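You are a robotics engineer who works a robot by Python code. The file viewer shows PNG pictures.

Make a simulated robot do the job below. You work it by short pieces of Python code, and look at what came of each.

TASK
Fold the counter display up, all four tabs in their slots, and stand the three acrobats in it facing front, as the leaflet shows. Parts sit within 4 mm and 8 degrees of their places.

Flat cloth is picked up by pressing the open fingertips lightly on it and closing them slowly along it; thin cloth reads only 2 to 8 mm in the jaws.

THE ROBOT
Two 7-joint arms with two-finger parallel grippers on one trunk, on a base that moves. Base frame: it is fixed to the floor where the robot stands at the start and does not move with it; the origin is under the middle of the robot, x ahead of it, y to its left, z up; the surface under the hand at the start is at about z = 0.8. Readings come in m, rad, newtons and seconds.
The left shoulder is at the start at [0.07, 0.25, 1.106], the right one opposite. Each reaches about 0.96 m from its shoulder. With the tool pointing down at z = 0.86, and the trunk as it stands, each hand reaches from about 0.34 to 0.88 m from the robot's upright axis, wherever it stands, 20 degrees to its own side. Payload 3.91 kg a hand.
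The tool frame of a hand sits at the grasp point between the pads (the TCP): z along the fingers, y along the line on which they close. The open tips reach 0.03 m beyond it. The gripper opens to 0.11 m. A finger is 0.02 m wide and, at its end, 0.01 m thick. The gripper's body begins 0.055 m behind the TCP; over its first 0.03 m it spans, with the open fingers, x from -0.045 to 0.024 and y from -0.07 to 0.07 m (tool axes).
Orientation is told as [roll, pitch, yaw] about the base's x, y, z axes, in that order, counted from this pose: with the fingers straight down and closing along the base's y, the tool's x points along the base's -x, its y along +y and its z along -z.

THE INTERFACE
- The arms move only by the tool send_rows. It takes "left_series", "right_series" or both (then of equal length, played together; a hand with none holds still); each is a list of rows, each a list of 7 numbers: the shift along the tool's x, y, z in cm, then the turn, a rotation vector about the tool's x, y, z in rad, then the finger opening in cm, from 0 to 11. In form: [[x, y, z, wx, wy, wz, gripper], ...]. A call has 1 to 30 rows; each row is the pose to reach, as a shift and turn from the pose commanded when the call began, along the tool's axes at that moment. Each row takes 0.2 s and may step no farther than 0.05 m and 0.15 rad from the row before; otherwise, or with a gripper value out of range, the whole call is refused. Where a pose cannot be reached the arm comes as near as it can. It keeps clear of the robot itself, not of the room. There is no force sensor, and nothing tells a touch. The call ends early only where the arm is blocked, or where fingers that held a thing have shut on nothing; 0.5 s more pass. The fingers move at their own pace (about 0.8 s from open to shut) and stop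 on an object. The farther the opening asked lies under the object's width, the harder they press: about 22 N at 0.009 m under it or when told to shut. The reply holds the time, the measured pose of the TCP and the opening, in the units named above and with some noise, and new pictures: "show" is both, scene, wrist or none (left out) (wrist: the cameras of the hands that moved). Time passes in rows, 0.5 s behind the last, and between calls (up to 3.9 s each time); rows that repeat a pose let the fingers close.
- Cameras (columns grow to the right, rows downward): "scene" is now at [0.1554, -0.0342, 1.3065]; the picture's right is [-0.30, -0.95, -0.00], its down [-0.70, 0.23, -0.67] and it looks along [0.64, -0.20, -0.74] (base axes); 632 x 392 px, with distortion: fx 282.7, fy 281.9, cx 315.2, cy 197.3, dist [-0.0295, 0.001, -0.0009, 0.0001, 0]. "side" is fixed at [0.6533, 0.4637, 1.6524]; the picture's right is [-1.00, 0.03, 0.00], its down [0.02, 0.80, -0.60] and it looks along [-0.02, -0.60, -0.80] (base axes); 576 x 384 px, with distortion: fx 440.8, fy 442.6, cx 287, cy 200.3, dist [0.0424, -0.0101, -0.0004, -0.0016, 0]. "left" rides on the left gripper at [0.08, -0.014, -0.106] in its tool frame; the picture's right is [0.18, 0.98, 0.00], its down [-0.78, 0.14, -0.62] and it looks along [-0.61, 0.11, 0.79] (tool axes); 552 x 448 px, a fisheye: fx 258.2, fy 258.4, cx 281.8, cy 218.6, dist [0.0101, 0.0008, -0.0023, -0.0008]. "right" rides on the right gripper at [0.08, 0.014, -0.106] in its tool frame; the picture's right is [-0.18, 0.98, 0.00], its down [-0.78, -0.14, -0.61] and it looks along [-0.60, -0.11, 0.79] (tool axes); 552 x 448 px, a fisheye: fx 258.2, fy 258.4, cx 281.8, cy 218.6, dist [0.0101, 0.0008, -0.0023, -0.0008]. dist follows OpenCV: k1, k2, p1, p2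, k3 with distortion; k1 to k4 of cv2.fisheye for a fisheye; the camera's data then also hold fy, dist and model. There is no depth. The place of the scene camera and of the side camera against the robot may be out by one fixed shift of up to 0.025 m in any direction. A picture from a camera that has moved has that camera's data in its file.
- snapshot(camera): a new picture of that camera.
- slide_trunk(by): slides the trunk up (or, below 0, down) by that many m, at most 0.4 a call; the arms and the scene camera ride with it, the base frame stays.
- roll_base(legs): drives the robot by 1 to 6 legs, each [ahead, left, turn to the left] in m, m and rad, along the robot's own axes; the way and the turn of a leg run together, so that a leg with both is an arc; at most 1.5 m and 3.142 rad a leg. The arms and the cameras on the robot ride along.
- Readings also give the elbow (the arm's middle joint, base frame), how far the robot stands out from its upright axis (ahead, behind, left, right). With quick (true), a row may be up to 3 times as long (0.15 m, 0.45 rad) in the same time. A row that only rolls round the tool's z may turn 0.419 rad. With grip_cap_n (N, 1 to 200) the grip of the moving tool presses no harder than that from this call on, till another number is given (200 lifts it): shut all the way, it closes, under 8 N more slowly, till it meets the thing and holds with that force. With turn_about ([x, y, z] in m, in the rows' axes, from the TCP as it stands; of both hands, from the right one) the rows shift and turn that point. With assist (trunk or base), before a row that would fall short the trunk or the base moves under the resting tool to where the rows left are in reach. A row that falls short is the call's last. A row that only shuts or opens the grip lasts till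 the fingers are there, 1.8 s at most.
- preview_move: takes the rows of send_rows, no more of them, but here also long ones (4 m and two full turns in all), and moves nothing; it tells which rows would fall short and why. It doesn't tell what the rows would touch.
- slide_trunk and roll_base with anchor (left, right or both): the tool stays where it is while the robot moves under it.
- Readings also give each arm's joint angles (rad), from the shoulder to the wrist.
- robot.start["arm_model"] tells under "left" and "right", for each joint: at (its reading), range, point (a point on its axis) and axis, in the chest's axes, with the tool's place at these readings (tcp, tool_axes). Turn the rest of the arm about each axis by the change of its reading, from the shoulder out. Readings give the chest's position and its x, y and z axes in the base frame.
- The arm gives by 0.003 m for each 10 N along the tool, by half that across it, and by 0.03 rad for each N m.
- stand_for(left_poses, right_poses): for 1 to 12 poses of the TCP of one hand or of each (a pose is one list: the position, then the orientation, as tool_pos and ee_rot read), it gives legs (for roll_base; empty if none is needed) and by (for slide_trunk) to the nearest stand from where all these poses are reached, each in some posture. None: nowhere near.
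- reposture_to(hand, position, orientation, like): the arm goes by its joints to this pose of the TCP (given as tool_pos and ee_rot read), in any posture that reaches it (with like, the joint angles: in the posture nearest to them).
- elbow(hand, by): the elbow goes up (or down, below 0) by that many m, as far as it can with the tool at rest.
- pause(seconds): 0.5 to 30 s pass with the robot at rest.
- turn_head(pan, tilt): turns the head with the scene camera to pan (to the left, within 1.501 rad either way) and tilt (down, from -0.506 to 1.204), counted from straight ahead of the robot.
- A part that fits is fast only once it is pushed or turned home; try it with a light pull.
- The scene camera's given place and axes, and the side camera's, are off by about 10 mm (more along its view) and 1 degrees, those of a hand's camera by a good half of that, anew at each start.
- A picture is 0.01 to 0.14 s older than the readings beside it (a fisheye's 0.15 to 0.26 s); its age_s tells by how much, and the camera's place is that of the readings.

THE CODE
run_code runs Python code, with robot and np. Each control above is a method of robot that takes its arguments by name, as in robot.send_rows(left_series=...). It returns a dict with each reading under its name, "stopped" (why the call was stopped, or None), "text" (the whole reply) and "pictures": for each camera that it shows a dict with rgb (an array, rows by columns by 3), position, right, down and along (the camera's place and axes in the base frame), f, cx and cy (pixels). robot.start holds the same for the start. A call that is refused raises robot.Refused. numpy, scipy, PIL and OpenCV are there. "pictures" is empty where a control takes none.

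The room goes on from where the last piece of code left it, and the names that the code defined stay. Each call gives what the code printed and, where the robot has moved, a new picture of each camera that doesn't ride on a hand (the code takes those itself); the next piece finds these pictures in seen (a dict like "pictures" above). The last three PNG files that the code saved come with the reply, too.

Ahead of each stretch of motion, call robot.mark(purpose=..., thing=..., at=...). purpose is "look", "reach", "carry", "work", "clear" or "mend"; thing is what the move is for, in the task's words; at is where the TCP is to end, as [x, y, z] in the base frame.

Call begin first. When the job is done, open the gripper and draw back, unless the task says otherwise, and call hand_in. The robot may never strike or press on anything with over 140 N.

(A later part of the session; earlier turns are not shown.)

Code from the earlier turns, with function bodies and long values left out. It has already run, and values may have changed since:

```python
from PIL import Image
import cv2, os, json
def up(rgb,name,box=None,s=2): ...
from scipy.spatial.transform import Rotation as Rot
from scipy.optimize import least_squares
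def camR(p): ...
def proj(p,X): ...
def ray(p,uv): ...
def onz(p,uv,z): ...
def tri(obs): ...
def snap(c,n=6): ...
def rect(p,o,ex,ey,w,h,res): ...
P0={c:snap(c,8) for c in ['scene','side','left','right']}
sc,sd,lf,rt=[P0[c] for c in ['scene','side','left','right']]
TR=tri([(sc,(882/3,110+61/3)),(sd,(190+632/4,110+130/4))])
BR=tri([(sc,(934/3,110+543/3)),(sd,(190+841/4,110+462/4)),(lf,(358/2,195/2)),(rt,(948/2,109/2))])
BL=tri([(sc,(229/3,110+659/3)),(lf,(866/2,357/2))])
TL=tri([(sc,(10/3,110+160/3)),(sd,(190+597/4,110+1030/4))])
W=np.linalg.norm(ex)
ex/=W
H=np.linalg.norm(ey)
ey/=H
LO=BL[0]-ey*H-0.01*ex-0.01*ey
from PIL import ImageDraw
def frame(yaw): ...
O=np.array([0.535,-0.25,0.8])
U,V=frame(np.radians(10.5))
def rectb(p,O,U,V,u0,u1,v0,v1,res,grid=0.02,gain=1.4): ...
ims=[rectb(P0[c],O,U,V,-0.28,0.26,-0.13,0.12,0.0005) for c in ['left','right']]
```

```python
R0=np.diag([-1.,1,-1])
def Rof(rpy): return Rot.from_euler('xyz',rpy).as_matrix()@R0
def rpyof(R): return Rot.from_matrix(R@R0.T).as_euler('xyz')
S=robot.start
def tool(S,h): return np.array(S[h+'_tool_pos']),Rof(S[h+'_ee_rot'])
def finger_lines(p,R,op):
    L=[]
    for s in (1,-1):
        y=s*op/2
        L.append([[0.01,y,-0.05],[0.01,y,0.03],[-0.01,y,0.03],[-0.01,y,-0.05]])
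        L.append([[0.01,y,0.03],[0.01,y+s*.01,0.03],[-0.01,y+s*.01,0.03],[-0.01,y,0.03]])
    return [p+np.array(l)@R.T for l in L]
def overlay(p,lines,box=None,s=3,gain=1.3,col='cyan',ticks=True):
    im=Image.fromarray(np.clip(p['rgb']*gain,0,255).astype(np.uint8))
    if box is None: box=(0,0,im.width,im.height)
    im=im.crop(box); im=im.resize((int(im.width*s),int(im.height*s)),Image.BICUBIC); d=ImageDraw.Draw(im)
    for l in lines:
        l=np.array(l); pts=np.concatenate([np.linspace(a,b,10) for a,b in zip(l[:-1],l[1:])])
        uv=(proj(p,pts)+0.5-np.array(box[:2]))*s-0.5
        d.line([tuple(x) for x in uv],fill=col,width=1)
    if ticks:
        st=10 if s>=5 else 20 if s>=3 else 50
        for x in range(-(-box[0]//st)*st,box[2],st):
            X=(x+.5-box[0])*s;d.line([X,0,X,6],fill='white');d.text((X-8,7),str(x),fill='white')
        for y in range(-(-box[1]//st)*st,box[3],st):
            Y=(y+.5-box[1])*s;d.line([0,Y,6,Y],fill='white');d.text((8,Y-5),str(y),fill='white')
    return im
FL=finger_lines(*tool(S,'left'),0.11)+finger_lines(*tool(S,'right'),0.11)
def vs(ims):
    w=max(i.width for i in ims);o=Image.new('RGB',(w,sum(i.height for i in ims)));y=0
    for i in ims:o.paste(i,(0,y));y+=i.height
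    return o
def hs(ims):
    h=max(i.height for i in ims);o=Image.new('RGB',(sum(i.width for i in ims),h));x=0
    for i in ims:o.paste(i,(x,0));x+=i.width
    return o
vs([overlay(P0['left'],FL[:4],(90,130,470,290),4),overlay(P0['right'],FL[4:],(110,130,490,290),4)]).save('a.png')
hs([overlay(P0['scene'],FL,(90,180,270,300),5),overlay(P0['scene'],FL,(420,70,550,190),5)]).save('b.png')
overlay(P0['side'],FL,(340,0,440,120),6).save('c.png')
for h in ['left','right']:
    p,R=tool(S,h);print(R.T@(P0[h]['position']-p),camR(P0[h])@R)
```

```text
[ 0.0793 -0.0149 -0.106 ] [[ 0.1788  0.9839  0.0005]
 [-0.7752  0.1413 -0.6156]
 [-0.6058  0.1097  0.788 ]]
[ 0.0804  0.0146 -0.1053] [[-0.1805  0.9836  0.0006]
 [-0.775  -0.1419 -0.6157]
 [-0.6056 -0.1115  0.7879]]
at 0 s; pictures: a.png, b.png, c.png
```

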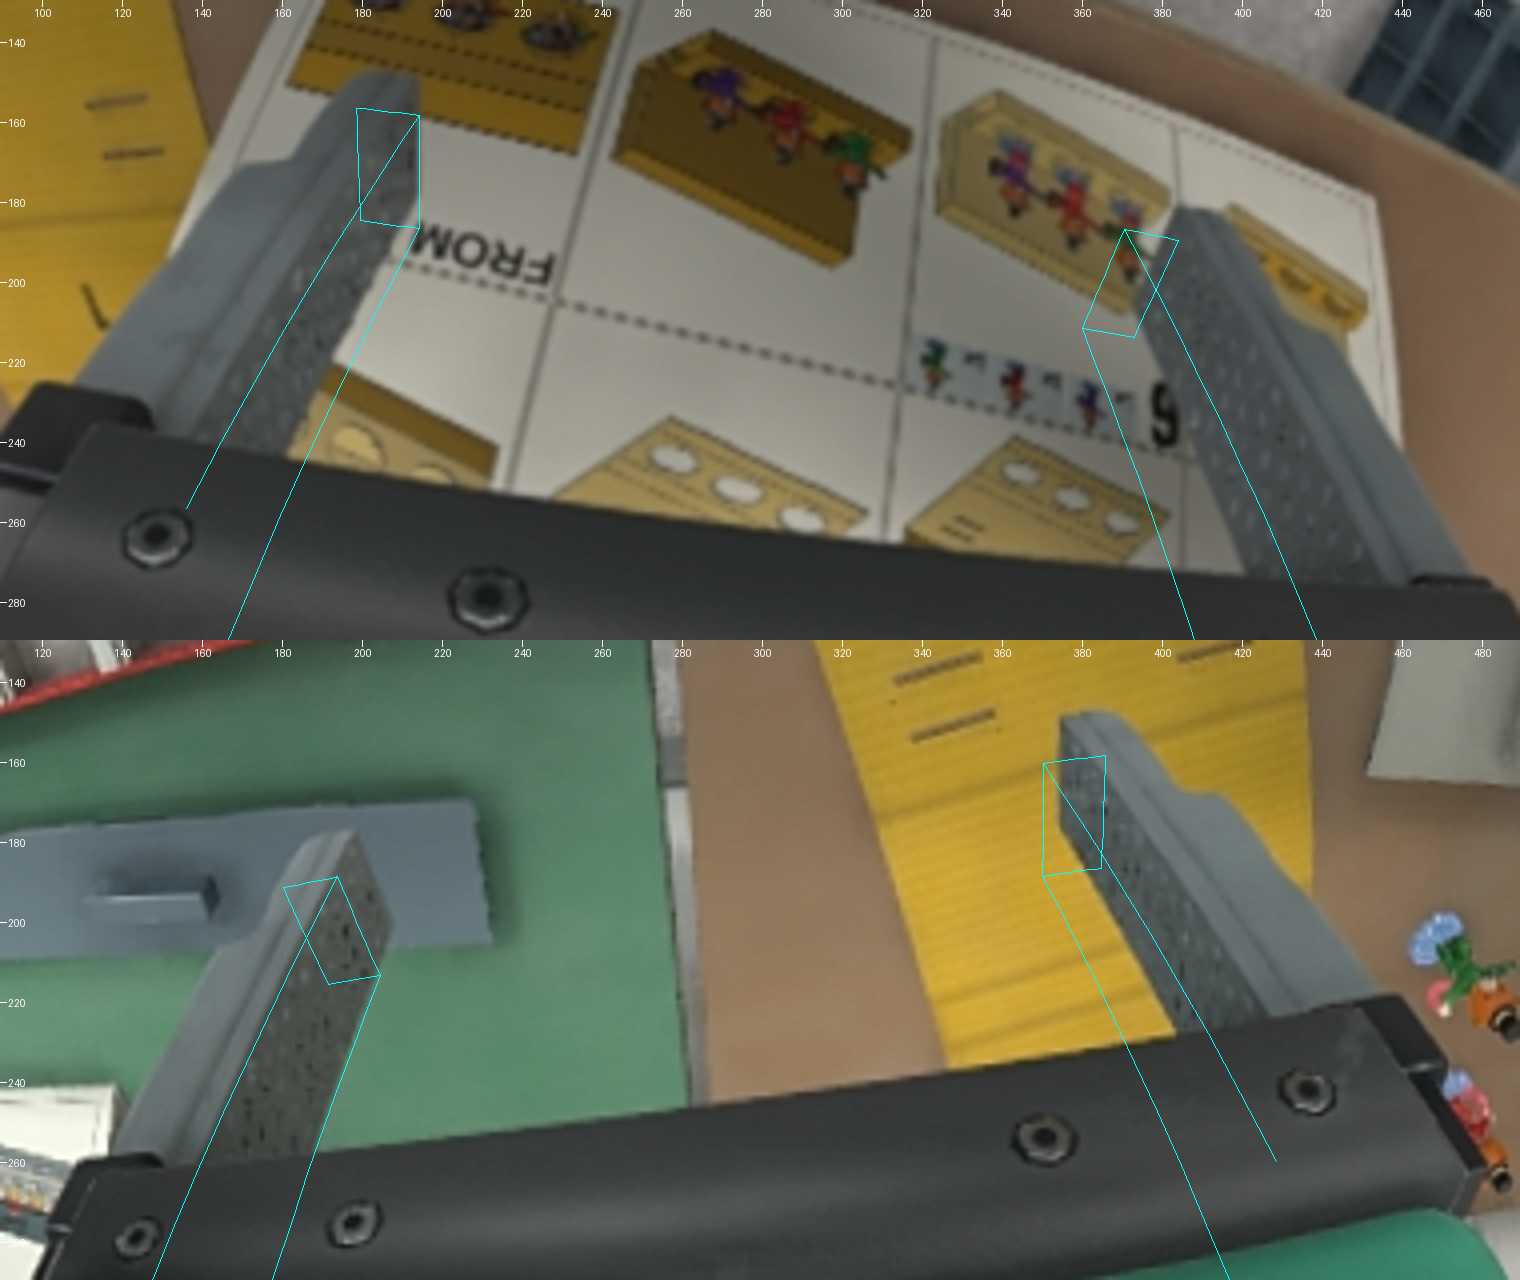

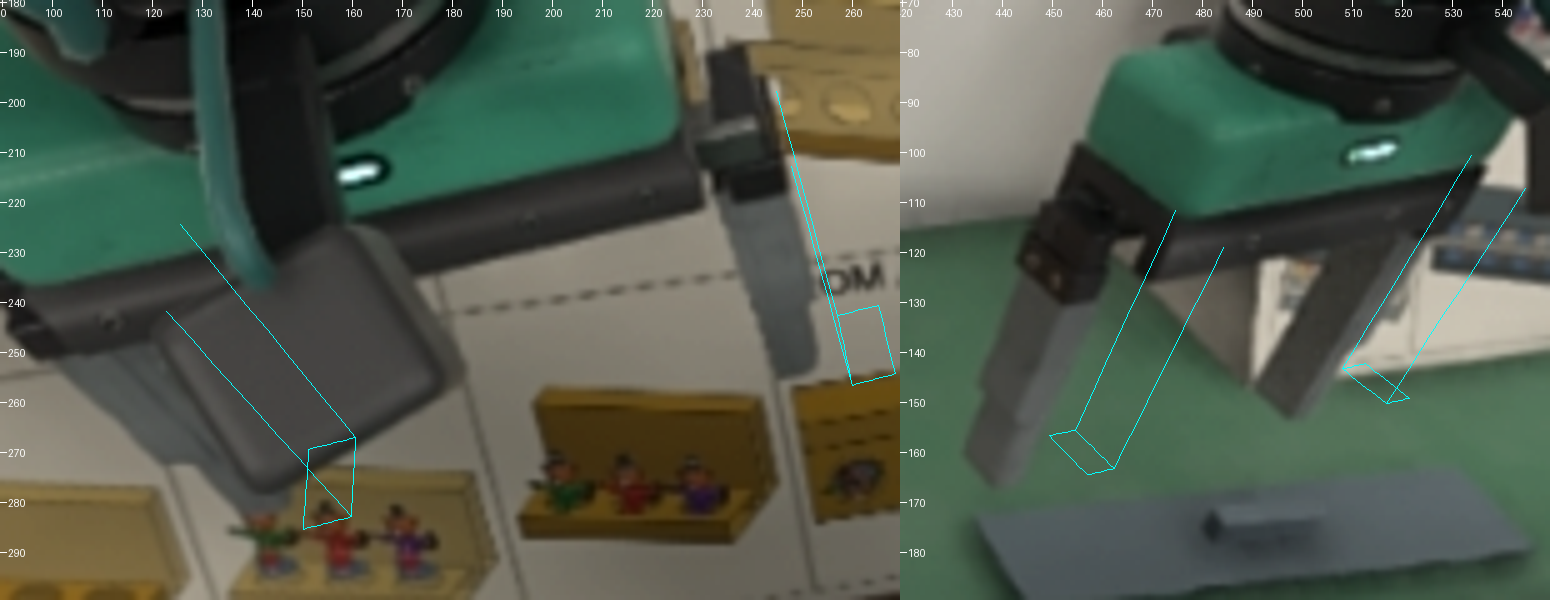

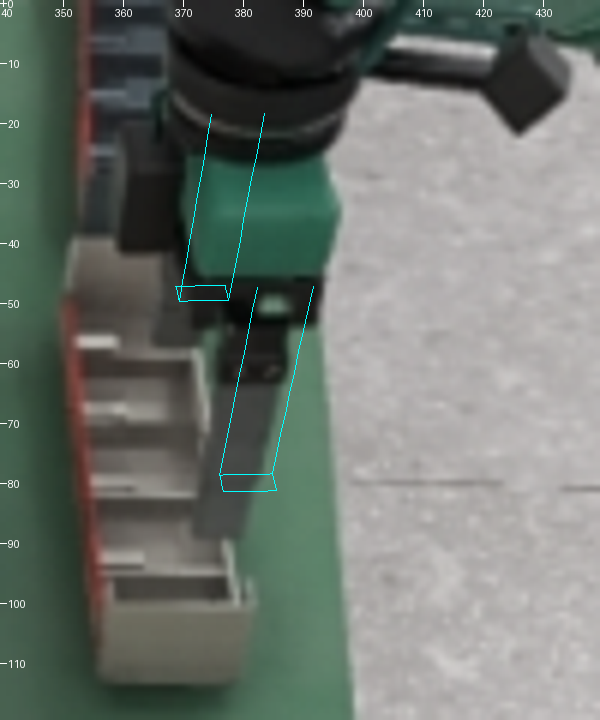

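```python
for i in range(3): print(robot.snapshot(camera='left')['pictures']['left']['position'])
CAMS=['scene','side','left','right']
for c in CAMS: P0[c]['cam']=c
par={}; pri={}
def addp(n,v,s): par[n]=np.atleast_1d(np.array(v,float)).copy(); pri[n]=(par[n].copy(),np.ones_like(par[n])*s)
for c in CAMS:
    addp(c,np.zeros(6),np.array([.02]*3+[.015]*3) if c in('scene','side') else np.array([.004]*3+[.008]*3))
addp('zt',0.8,0.03); addp('b0',[0.517,-0.273,np.radians(10.5)],0.1); addp('tip',[0.03,0.01,0.0],[0.0006,0.0004,0.0004])
DIM=dict(hw=.0935,s1=-.029,s2=-.053,sv=.054,hu=-.1675,hv=.0588,uF=-.220,uE=.225)
for k,v in DIM.items(): addp(k,v,0.01)
def cor(p,q=None):
    q=par if q is None else q
    d=q[p['cam']];Rc=camR(p);o=dict(p)
    u_,s_,v_=np.linalg.svd(Rc);Rc=u_@v_
    o['position']=p['position']+Rc.T@d[:3]
    Rn=Rot.from_rotvec(d[3:]).as_matrix()@Rc
    o['right'],o['down'],o['along']=Rn
    return o
def bw(q,ep,u,v,w=0):
    x,y,a=q[ep];U,V=frame(a)
    return np.array([x,y,q['zt'][0]])+U*u+V*v+np.array([0,0,w])
def feat(q,n):
    g=lambda k:q[k][0]
    return {'LB':(g('s1'),g('sv')),'LF':(g('s2'),g('sv')),'RB':(g('s1'),-g('sv')),'RF':(g('s2'),-g('sv')),
     'HL':(g('hu'),g('hv')),'HM':(g('hu'),0),'HR':(g('hu'),-g('hv')),'NL':(g('uF'),g('hw')),'NR':(g('uF'),-g('hw')),'FL':(g('uE'),g('hw')),'FR':(g('uE'),-g('hw'))}[n]
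OBS=[]
man={'scene':dict(LB=(125,578),LF=(126,626),RB=(339,577),RF=(340,625),HL=(117,855),HM=(234,854),HR=(351,853),FR=(416,68),NL=(49,960),NR=(420,958)),
'side':dict(RB=(354,572),RF=(355,620),HL=(130,850),HM=(247,850),HR=(365,849),FL=(60,65),FR=(433,66),NL=(60,952),NR=(433,953)),
'left':dict(LB=(169,621),LF=(170,671),RB=(391,620),RF=(393,670),HL=(161,908),HM=(283,908),HR=(405,907),NL=(90,1016),NR=(477,1015)),
'right':dict(LB=(166,622),LF=(167,670),RB=(383,620),RF=(383,668),HL=(157,899),HM=(275,898),HR=(393,897),NL=(88,1005),NR=(463,1003))}
for c,dd in man.items():
    for n,(x,y) in dd.items():
        uv=proj(P0[c],O+U*(0.26-y*.0005)+V*(0.12-x*.0005))
        OBS.append((P0[c],(lambda q,n=n:bw(q,'b0',*feat(q,n))),uv,0.35,c+n))
def tipobs(p,T,op,sx,sy,uv,sig=0.8,out=0):
    OBS.append((p,(lambda q:T[0]+T[1]@np.array([sx*q['tip'][1],sy*(op/2+q['tip'][2]+out),q['tip'][0]])),np.array(uv,float),sig,p['cam']+'tip%d%d'%(sx,sy)))
TL_,TR_=tool(S,'left'),tool(S,'right')
f=lambda x,y:(90+x/4-.4,130+y/4-.4)
for sx,sy,uv in [(1,-1,f(420,74)),(-1,-1,f(419,192)),(1,1,f(1177,203)),(-1,1,f(1132,305))]: tipobs(P0['left'],TL_,.11,sx,sy,uv)
f=lambda x,y:(110+x/4-.4,130+(y-640)/4-.4)
for sx,sy,uv in [(1,-1,f(353,828)),(-1,-1,f(395,929)),(1,1,f(1060,713)),(-1,1,f(1058,826))]: tipobs(P0['right'],TR_,.11,sx,sy,uv)
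f=lambda x,y:(420+(x-900)/5-.4,70+y/5-.4)
tipobs(P0['scene'],TR_,.11,1,-1,f(1293,420));tipobs(P0['scene'],TR_,.11,-1,-1,f(1251,388));tipobs(P0['scene'],TR_,.11,1,1,f(1026,483));tipobs(P0['scene'],TR_,.11,-1,1,f(962,452),out=.01)
f=lambda x,y:(90+x/5-.4,180+y/5-.4)
tipobs(P0['scene'],TL_,.11,1,-1,f(778,381));tipobs(P0['scene'],TL_,.11,1,1,f(288,509))
tipobs(P0['side'],TR_,.11,0,1,(340+219/6-.4,539/6-.4),out=.01)
EXTRA=[]
def solve(free=None,verbose=True):
    names=list(par) if free is None else free
    def unpack(x):
        q=dict(par);i=0
        for n in names:q[n]=x[i:i+len(par[n])];i+=len(par[n])
        return q
    def res(x):
        q=unpack(x);cc={};r=[]
        def C(p):
            if id(p) not in cc: cc[id(p)]=cor(p,q)
            return cc[id(p)]
        for p,fn,uv,s,n in OBS: r.append(((proj(C(p),fn(q))-uv)/s).ravel())
        for e in EXTRA: r.append(np.atleast_1d(e(q,C)))
        for n in names:r.append((q[n]-pri[n][0])/pri[n][1])
        return np.concatenate(r)
    o=least_squares(res,np.concatenate([par[n] for n in names]),loss='soft_l1',f_scale=2,x_scale=0.01)
    par.update(unpack(o.x));sd=unpack(np.sqrt(np.diag(np.linalg.inv(o.jac.T@o.jac))))
    if verbose:
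        print('rms',np.sqrt(np.mean(o.fun**2)))
        for n in names:print(n,par[n],'+-',sd[n])
        for p,fn,uv,s,n in OBS:
            e=proj(cor(p),fn(par))-uv
            if np.abs(e).max()>2.5*s:print('  out',n,e)
solve()
```

```text
[0.2661 0.0152 1.1559]
[0.2661 0.0152 1.1559]
[0.2661 0.0152 1.1559]
rms 0.46735396816450603
scene [ 0.0166 -0.0038 -0.013   0.0042 -0.0115  0.0041] +- [0.0023 0.0015 0.0013 0.003  0.0042 0.0021]
side [ 0.0137 -0.0126 -0.0101 -0.0014  0.0036  0.0034] +- [0.0067 0.0063 0.0044 0.0057 0.0057 0.0026]
left [-0.0039  0.0024  0.0114  0.0064  0.0019  0.0041] +- [0.0005 0.0007 0.0011 0.0032 0.0026 0.0019]
right [-0.0038  0.0071 -0.0002  0.0053 -0.0055 -0.0042] +- [0.0009 0.0008 0.0011 0.0038 0.0045 0.003 ]
zt [0.801] +- [0.0018]
b0 [ 0.5259 -0.2715  0.1881] +- [0.0046 0.0012 0.0025]
tip [0.03   0.0098 0.0003] +- [0.0006 0.0002 0.0003]
hw [0.0951] +- [0.0003]
s1 [-0.0285] +- [0.0045]
s2 [-0.053] +- [0.0045]
sv [0.0549] +- [0.0002]
hu [-0.1694] +- [0.0045]
hv [0.0599] +- [0.0003]
uF [-0.2227] +- [0.0046]
uE [0.2293] +- [0.0047]
at 0 s; pictures: none, as the robot has not moved
```

```python
addp('s1',-0.0295,0.0001);solve(verbose=False)
sc,sd,lf,rt=[cor(P0[c]) for c in CAMS]
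print('b0',par['b0'],par['zt'])
print('TR',tri([(sc,(882/3,110+61/3)),(sd,(190+632/4,110+130/4))]))
print('BR',tri([(sc,(934/3,110+543/3)),(sd,(190+841/4,110+462/4)),(lf,(358/2,195/2)),(rt,(948/2,109/2))]))
print('TL',tri([(sc,(10/3,110+160/3)),(sd,(190+597/4,110+1030/4))]))
print('foot',onz(rt,[(904/2,328/2)],0.803),onz(sd,[(190+513/4,110+437/4)],0.803))
print('acro',onz(sd,[(190+349/4,110+541/4),(190+128/4,110+624/4),(190+94/4,110+164/4)],0.803))
print('purple top',tri([(sc,(1041/3,110+4/3)),(sd,(190+81/4,110+82/4))]))
print('green top',tri([(rt,(976/2,453/2)),(sd,(190+349/4,110+465/4))]))
print('tray',tri([(sc,(480,230)),(rt,(415/2,141/2)),(sd,(381.5,100))]),tri([(sc,(467,208)),(rt,(420/2,253/2)),(sd,(356,100))]))
print('lid',onz(rt,[(457/2,340/2),(466/2,411/2),(170/2,363/2)],0.805))
print('other leaflet',onz(rt,[(279/2,484/2),(65/2,488/2)],0.803),onz(sd,[(228,57),(285,61)],0.803))
print('table',onz(sd,[(204,124),(400,137),(416,300),(130,372)],0.8))
AM=robot.start['arm_model']
def fk(h,q,chest):
    m=AM[h];R=np.eye(3);t=np.zeros(3);pts=[];axs=[]
    for i in range(7):
        p=np.array(m['point'][i]);a=np.array(m['axis'][i]);a/=np.linalg.norm(a)
        pts.append(R@p+t);axs.append(R@a)
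        Ri=Rot.from_rotvec(a*(q[i]-m['at'][i])).as_matrix()
        t=t+R@(p-Ri@p);R=R@Ri
    cp,cR=chest
    return cp+cR@(R@np.array(m['tcp'])+t),cR@R@np.array(m['tool_axes']).T,cp+np.array(pts)@cR.T,np.array(axs)@cR.T
def chest_of(S): return np.array(S['chest position']),np.array(S['chest axes']).T
for h in ['left','right']:
    o=fk(h,S[h+'_joint angles'],chest_of(S));print(o[0],S[h+'_tool_pos'],rpyof(o[1]),o[2][3])
up(P0['scene']['rgb'],'a.png',None,2.5)
up(P0['side']['rgb'],'b.png',None,2.5)
```

```text
b0 [ 0.5268 -0.2713  0.1881] [0.801]
TR (array([ 0.5094, -0.1349,  1.062 ]), [0.0005, 0.0005])
BR (array([ 0.3608, -0.1153,  0.8043]), [0.0014, 0.0006, 0.0009, 0.0009])
TL (array([0.5645, 0.2807, 1.0579]), [0.0014, 0.0014])
foot [[ 0.5514 -0.1397  0.803 ]] [[ 0.5518 -0.1384  0.803 ]]
acro [[ 0.6503 -0.0687  0.803 ]
 [ 0.7728 -0.0185  0.803 ]
 [ 0.8185 -0.3669  0.803 ]]
purple top (array([ 0.817 , -0.3685,  0.8774]), [0.0007, 0.0007])
green top (array([ 0.6487, -0.0726,  0.8743]), [0.0003, 0.0003])
tray (array([ 0.3553, -0.4854,  0.8575]), [0.0098, 0.0046, 0.0079]) (array([ 0.4226, -0.5078,  0.8427]), [0.0065, 0.0014, 0.0058])
lid [[ 0.5054 -0.5146  0.805 ]
 [ 0.5714 -0.5267  0.805 ]
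 [ 0.4582 -0.7994  0.805 ]]
other leaflet [[ 0.6221 -0.7555  0.803 ]
 [ 0.575  -1.172   0.803 ]] [[ 0.8027 -0.7823  0.803 ]
 [ 0.6184 -0.7576  0.803 ]]
table [[ 0.8539 -0.4749  0.8   ]
 [ 0.3075 -0.4103  0.8   ]
 [ 0.3596  0.0696  0.8   ]
 [ 0.9312  0.2006  0.8   ]]
[0.3425 0.031  1.0531] [0.3453, 0.0302, 1.0499] [-0.0013 -0.0029  0.0003] [0.4493 0.3722 1.1458]
[ 0.4143 -0.4124  1.0475] [0.417, -0.4136, 1.0451] [-0.0008 -0.0031 -0.0008] [ 0.1675 -0.6377  1.0767]
at 0 s; pictures: a.png, b.png
```

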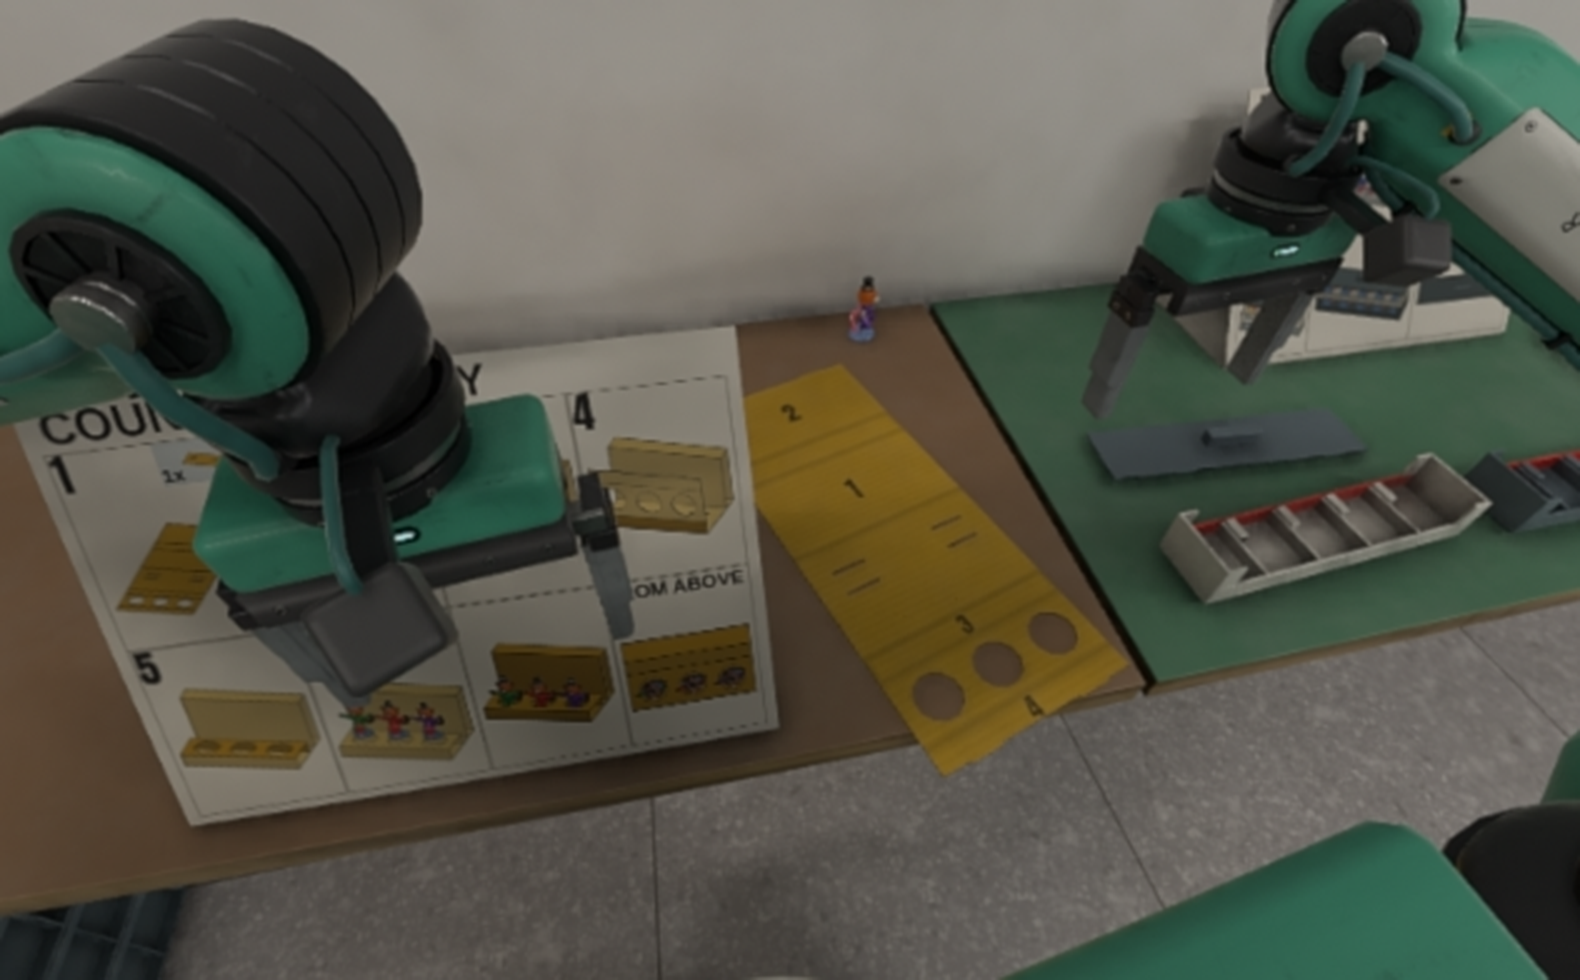

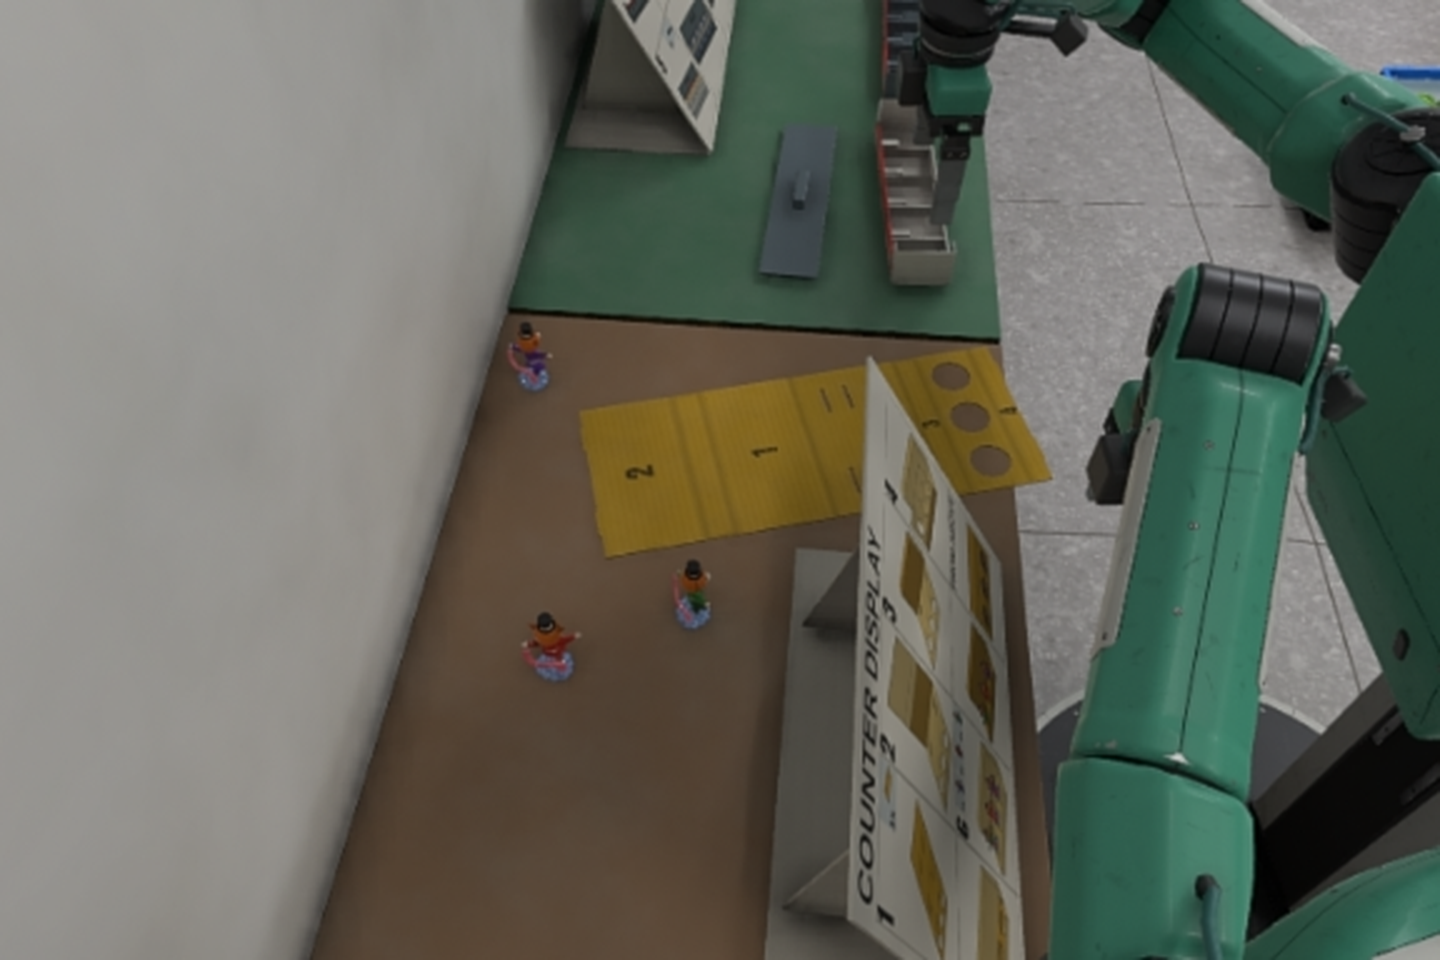

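```python
from scipy.spatial.transform import Slerp
from scipy.interpolate import PchipInterpolator
W_=np.array([0,0,1.]); rad=np.radians
def rv(a,deg): return Rot.from_rotvec(np.array(a,float)/np.linalg.norm(a)*rad(deg)).as_matrix()
def setblank(ep):
    global O,U,V,EP
    EP=ep;x,y,a=par[ep];O=np.array([x,y,par['zt'][0]]);U,V=frame(a)
def B(u,v,w): return O+U*u+V*v+W_*w
def toB(X): return (np.asarray(X)-O)@np.array([U,V,W_]).T
def Rb(): return np.array([-U,V,-W_]).T
setblank('b0')
def ik(h,p,R,q0,chest,elb=None):
    lim=np.array(AM[h]['range']);q0=np.clip(q0,lim[:,0]+1e-3,lim[:,1]-1e-3)
    def res(q):
        a,b,pts,_=fk(h,q,chest)
        r=[(a-p)*10,Rot.from_matrix(b@R.T).as_rotvec()*2,(q-q0)*0.02]
        if elb is not None: r.append([(pts[3][2]-elb)*0.3])
        return np.concatenate(r)
    o=least_squares(res,q0,bounds=(lim[:,0],lim[:,1]));return o.x,np.linalg.norm(o.fun[:6])
# obstacles as point clouds
def quad(a,b,c,n=0.01):
    a,b,c=map(np.array,(a,b,c));s=np.linspace(0,1,int(np.linalg.norm(b-a)/n)+2);t=np.linspace(0,1,int(np.linalg.norm(c-a)/n)+2)
    return (a+s[:,None,None]*(b-a)+t[None,:,None]*(c-a)).reshape(-1,3)
def cyl(x,y,r,h): return np.array([[x+r*np.cos(a),y+r*np.sin(a),z] for a in np.linspace(0,6.28,12) for z in np.linspace(.8,.8+h,6)])
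OBST=dict(leaflet=quad([.361,-.115,.804],[.51,-.135,1.062],[.416,.30,.804]),
 tray=quad([.35,-.495,.85],[.425,-.505,.85],[.31,-.80,.85]),lid=quad([.505,-.515,.807],[.571,-.527,.807],[.458,-.80,.807]),lidh=cyl(.515,-.655,.025,.03),
 leaf2=quad([.62,-.755,.8],[.77,-.775,1.06],[.575,-1.17,.8]),wall=quad([.80,-.95,.8],[.931,.2,.8],[.80,-.95,1.4],0.02),
 green=cyl(.65,-.069,.025,.075),red=cyl(.773,-.019,.025,.075),purple=cyl(.818,-.367,.025,.075))
def boxd(P,lo,hi): return np.linalg.norm(np.maximum(np.maximum(np.array(lo)-P,P-np.array(hi)),0),axis=1)
def segd(P,a,b):
    t=np.clip((P-a)@(b-a)/((b-a)@(b-a)),0,1);return np.linalg.norm(P-a-t[:,None]*(b-a),axis=1)
def handboxes(h,op):
    cy=-.014 if h=='left' else .014
    return [([-.01,op/2,.012],[.01,op/2+.011,.03]),([-.01,-op/2-.011,.012],[.01,-op/2,.03]),([-.01,op/2,-.055],[.01,op/2+.018,.012]),([-.01,-op/2-.018,-.055],[.01,-op/2,.012]),
     ([-.045,-.072,-.10],[.026,.072,-.055]),([-.04,-.04,-.15],[.04,.04,-.1]),([.06,cy-.022,-.14],[.112,cy+.022,-.088])]
def handdist(h,p,R,op,P):
    L=(P-p)@R;d=np.min([boxd(L,*b) for b in handboxes(h,op)],0)
    return np.minimum(d,np.linalg.norm(L-[0,0,-.19],axis=1)-.06)
def handpts(h,p,R,op):
    o=[]
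    for lo,hi in handboxes(h,op):
        g=np.meshgrid(*[np.linspace(a,b,max(2,int((b-a)/.012)+1)) for a,b in zip(lo,hi)]);o.append(np.stack(g,-1).reshape(-1,3))
    s=np.random.RandomState(0).randn(150,3);o.append(s/np.linalg.norm(s,axis=1)[:,None]*.06+[0,0,-.19])
    return p+np.concatenate(o)@R.T
def clear(h,q,chest,op,obst=None):
    p,R,pts,_=fk(h,q,chest);out={}
    for n,P in (obst or OBST).items():
        out[n]=min(handdist(h,p,R,op,P).min(),segd(P,pts[3],pts[5]).min()-.055,segd(P,pts[1],pts[3]).min()-.075)
    n=min(out,key=out.get);return n,round(out[n],3)
def path(keys,vmax=0.03,wmax=0.11):
    """keys: list of (p,R,op[,n]); straight legs"""
    out=[]
    for a,b in zip(keys[:-1],keys[1:]):
        w=Rot.from_matrix(b[1]@a[1].T).as_rotvec()
        n=max(1,int(np.ceil(max(np.linalg.norm(b[0]-a[0])/vmax,np.linalg.norm(w)/wmax))),b[3] if len(b)>3 else 1)
        for t in np.arange(1,n+1)/n: out.append((a[0]+(b[0]-a[0])*t,Rot.from_rotvec(w*t).as_matrix()@a[1],a[2]+(b[2]-a[2])*t))
    return out
def sim(h,poses,q,chest,every=3,obst=None):
    q=np.array(q)
    for i,(p,R,op) in enumerate(poses):
        q,e=ik(h,p,R,q,chest)
        if i%every==0 or i==len(poses)-1 or e>0.02: print(i,np.round(p,3),np.round(q,2),'err %.2f'%e,'elb',np.round(fk(h,q,chest)[2][3],2),clear(h,q,chest,op,obst))
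    return q
def at(pt_tool,X,R): return X-R@np.array(pt_tool)
RL=rv(V,-30)@Rb(); print(RL[:,2])
pL=at([.01,0,.03],B(-.105,.003,0),RL)
sh=np.array([-.05,-.30,.15]);ch=(chest_of(S)[0]+sh,chest_of(S)[1])
qL=sim('left',path([(TL_[0]+sh,TL_[1],.11),(pL,RL,.11)]),S['left_joint angles'],ch)
RA=rv(W_,60)@Rb();pA=at([-.01,-.055,.03],B(.085,-.095,0),RA)
RV=rv(U,60)@rv(W_,90)@Rb();print(RV)
keys=[(TR_[0]+sh,TR_[1],.11),(np.array([.47,-.58,1.1]),rv(W_,-145)@R0,.11),(pA+[0,0,.1],RA,.11),(pA,RA,.11),(B(0,-.11,.16),RV,.04),
 (B(0.02,-.11,.12),rv(V,-90)@rv(U,90)@rv(W_,90)@Rb(),.0),(B(-0.03,-.11,.09),rv(U,-25)@rv(V,-180)@rv(U,90)@rv(W_,90)@Rb(),.0)]
print(keys[-1][1])
qR=sim('right',path(keys),S['right_joint angles'],ch,5)
print(robot.preview_move(right_series=[[0,0,5,0,0,1,11]]))
```

```text
[ 0.4912  0.0935 -0.866 ]
0 [ 0.305 -0.271  1.172] [ 1.61  0.36 -1.28  2.25 -1.38  1.8  -1.22] err 0.00 elb [0.4  0.07 1.28] ('leaflet', np.float64(0.181))
3 [ 0.333 -0.276  1.087] [ 1.51  0.37 -1.46  2.26 -1.7   1.74 -1.21] err 0.00 elb [0.4  0.08 1.24] ('leaflet', np.float64(0.147))
6 [ 0.361 -0.28   1.002] [ 1.41  0.36 -1.65  2.22 -2.03  1.67 -1.19] err 0.00 elb [0.4  0.07 1.2 ] ('leaflet', np.float64(0.116))
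9 [ 0.389 -0.285  0.917] [ 1.31  0.33 -1.81  2.1  -2.32  1.6  -1.15] err 0.00 elb [0.39 0.06 1.15] ('leaflet', np.float64(0.092))
12 [ 0.417 -0.289  0.832] [ 1.2   0.28 -1.94  1.92 -2.56  1.51 -1.08] err 0.00 elb [0.38 0.04 1.11] ('leaflet', np.float64(0.077))
[[ 0.0935 -0.9824 -0.1619]
 [-0.4912 -0.187   0.8508]
 [-0.866   0.     -0.5   ]]
[[-0.079   0.9824 -0.1694]
 [ 0.4152  0.187   0.8903]
 [ 0.9063 -0.     -0.4226]]
0 [ 0.371 -0.708  1.191] [ 1.11  1.33 -0.68  2.14 -1.41  2.   -2.23] err 0.00 elb [ 0.13 -0.94  1.22] ('tray', np.float64(0.311))
5 [ 0.393 -0.68   1.171] [ 1.12  1.23 -0.73  2.13 -1.47  2.   -1.65] err 0.00 elb [ 0.16 -0.92  1.21] ('tray', np.float64(0.291))
10 [ 0.414 -0.652  1.152] [ 1.13  1.13 -0.79  2.11 -1.54  1.99 -1.07] err 0.00 elb [ 0.19 -0.91  1.19] ('tray', np.float64(0.271))
15 [ 0.436 -0.625  1.132] [ 1.12  1.04 -0.83  2.07 -1.61  1.98 -0.51] err 0.00 elb [ 0.22 -0.89  1.18] ('tray', np.float64(0.252))
20 [ 0.457 -0.597  1.112] [ 1.11  0.95 -0.87  2.03 -1.68  1.97  0.04] err 0.00 elb [ 0.25 -0.87  1.16] ('tray', np.float64(0.232))
25 [ 0.479 -0.559  1.085] [ 1.09  0.83 -0.9   1.97 -1.76  1.96  0.6 ] err 0.00 elb [ 0.27 -0.84  1.14] ('tray', np.float64(0.206))
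30 [ 0.501 -0.507  1.049] [ 1.04  0.68 -0.93  1.89 -1.88  1.95  1.17] err 0.00 elb [ 0.3  -0.79  1.11] ('tray', np.float64(0.18))
35 [ 0.524 -0.455  1.012] [ 0.99  0.53 -0.94  1.78 -2.02  1.95  1.71] err 0.00 elb [ 0.32 -0.74  1.07] ('tray', np.float64(0.141))
40 [ 0.546 -0.403  0.975] [ 0.94  0.37 -0.93  1.64 -2.16  1.93  2.22] err 0.00 elb [ 0.33 -0.68  1.04] ('tray', np.float64(0.12))
45 [ 0.568 -0.35   0.938] [ 0.9   0.21 -0.9   1.47 -2.32  1.9   2.7 ] err 0.00 elb [ 0.34 -0.62  1.02] ('tray', np.float64(0.096))
50 [ 0.573 -0.34   0.831] [ 0.8   0.17 -0.95  1.3  -2.42  1.7   2.73] err 0.00 elb [ 0.31 -0.6   0.99] ('tray', np.float64(0.066))
55 [ 0.561 -0.358  0.89 ] [ 0.69  0.32 -0.72  1.51 -2.09  1.55  2.42] err 0.00 elb [ 0.28 -0.66  0.97] ('tray', np.float64(0.056))
60 [ 0.55  -0.376  0.949] [ 0.61  0.34 -0.49  1.51 -1.68  1.53  2.04] err 0.00 elb [ 0.25 -0.68  0.95] ('tray', np.float64(0.054))
65 [ 0.553 -0.378  0.95 ] [ 0.52  0.31 -0.38  1.48 -1.55  1.46  1.48] err 0.00 elb [ 0.23 -0.67  0.93] ('tray', np.float64(0.053))
70 [ 0.559 -0.377  0.937] [ 0.48  0.25 -0.3   1.37 -1.45  1.46  0.83] err 0.00 elb [ 0.22 -0.64  0.92] ('tray', np.float64(0.032))
75 [ 0.566 -0.376  0.924] [ 0.51  0.17 -0.24  1.18 -1.34  1.59  0.18] err 0.00 elb [ 0.23 -0.61  0.92] ('tray', np.float64(0.019))
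80 [ 0.554 -0.378  0.913] [ 0.53  0.18 -0.26  1.16 -1.39  1.67 -0.35] err 0.00 elb [ 0.24 -0.62  0.93] ('tray', np.float64(0.023))
85 [ 0.538 -0.381  0.903] [ 0.5   0.22 -0.3   1.27 -1.5   1.67 -0.81] err 0.00 elb [ 0.23 -0.63  0.92] ('tray', np.float64(0.026))
90 [ 0.521 -0.384  0.893] [ 0.44  0.26 -0.33  1.42 -1.61  1.59 -1.25] err 0.00 elb [ 0.2  -0.65  0.91] ('tray', np.float64(0.029))
91 [ 0.518 -0.385  0.891] [ 0.43  0.27 -0.33  1.45 -1.64  1.57 -1.34] err 0.00 elb [ 0.2  -0.65  0.91] ('tray', np.float64(0.029))
{'stopped': None, 'text': 'every row is in reach', 'every row is in reach': '', 'pictures': {}}
at 0 s; pictures: scene, side
```

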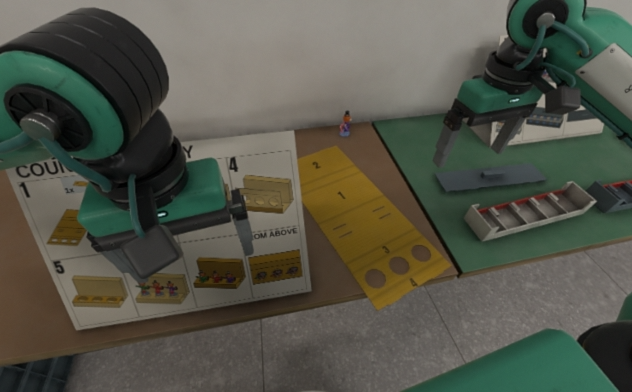

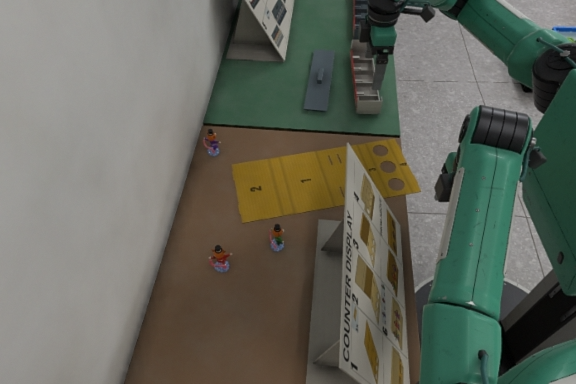

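```python
robot.mark(purpose='reach',thing='counter display',at=[0.305,-0.25,1.2])
r=robot.slide_trunk(by=0.15);print(r['text'])
def shot(c,n=6):
    p=snap(c,n);p['cam']=c;return p
S1=r;P1={c:shot(c) for c in CAMS}
r=robot.roll_base(legs=[[-0.04,-0.28,0]]);print(r['text'])
r=robot.turn_head(pan=0.0,tilt=0.95);print(r['text'])
S2=r;P2={c:shot(c) for c in CAMS}
up(P1['left']['rgb'][::-1,::-1],'a.png',(120,160,400,360),5)
hs([overlay(P2['left'],[],(0,0,552,300),1.6),overlay(P2['right'],[],(0,0,552,300),1.6)]).save('b.png')
```

```text
t: 2.4
left_tool_pos: [0.3464, 0.0297, 1.2001]
left_ee_rot: [0.002, 0.003, -0.001]
left_opening: 0.1101
left_joint angles: [1.653, 0.358, -1.215, 2.234, -1.265, 1.822, -1.213]
left_elbow: [0.4489, 0.3727, 1.2961]
right_tool_pos: [0.4186, -0.4142, 1.1943]
right_ee_rot: [0.001, 0.001, 0.001]
right_opening: 0.1101
right_joint angles: [1.112, 1.347, -0.66, 2.152, -1.391, 2.009, -2.342]
right_elbow: [0.1669, -0.6364, 1.2266]
trunk travel left (down, up): [-0.691, 0.249]
robot x, y, heading: [0.0015, -0.0005, -0.002]
stands out: [0.528, 0.29, 0.447, 0.72]
chest position: [0.0045, -0.0027, 1.2549]
chest axes: [[1.0, 0.0, -0.0033], [0.0, 1.0, 0.0015], [0.0033, -0.0015, 1.0]]
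head pan, tilt: [-0.309, 0.829]
t: 4.9
left_tool_pos: [0.304, -0.2526, 1.2012]
left_ee_rot: [0.004, 0.001, -0.006]
left_opening: 0.1101
left_joint angles: [1.655, 0.358, -1.215, 2.234, -1.265, 1.822, -1.211]
left_elbow: [0.4123, 0.0873, 1.294]
right_tool_pos: [0.373, -0.698, 1.1944]
right_ee_rot: [0.005, 0.0, -0.006]
right_opening: 0.1101
right_joint angles: [1.114, 1.349, -0.66, 2.152, -1.389, 2.009, -2.342]
right_elbow: [0.1222, -0.9192, 1.226]
trunk travel left (down, up): [-0.691, 0.249]
robot x, y, heading: [-0.0406, -0.2819, -0.005]
stands out: [0.528, 0.29, 0.446, 0.721]
chest position: [-0.0373, -0.2839, 1.2558]
chest axes: [[1.0, -0.0059, -0.0029], [0.0059, 1.0, 0.0024], [0.0029, -0.0024, 1.0]]
head pan, tilt: [-0.309, 0.829]
t: 6.1
left_tool_pos: [0.3052, -0.2519, 1.2007]
left_ee_rot: [0.002, 0.001, -0.006]
left_opening: 0.1101
left_joint angles: [1.655, 0.358, -1.215, 2.234, -1.265, 1.822, -1.211]
left_elbow: [0.411, 0.0921, 1.2953]
right_tool_pos: [0.3752, -0.6969, 1.1943]
right_ee_rot: [0.0, 0.001, -0.005]
right_opening: 0.1101
right_joint angles: [1.114, 1.347, -0.66, 2.152, -1.391, 2.011, -2.342]
right_elbow: [0.1228, -0.92, 1.2255]
trunk travel left (down, up): [-0.691, 0.249]
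robot x, y, heading: [-0.0406, -0.2817, -0.005]
stands out: [0.528, 0.29, 0.447, 0.72]
chest position: [-0.0367, -0.2823, 1.2562]
chest axes: [[1.0, -0.0056, -0.0031], [0.0056, 1.0, 0.0015], [0.0031, -0.0015, 1.0]]
head pan, tilt: [0.0, 0.948]
at 6 s; pictures: scene, side, a.png, b.png
```

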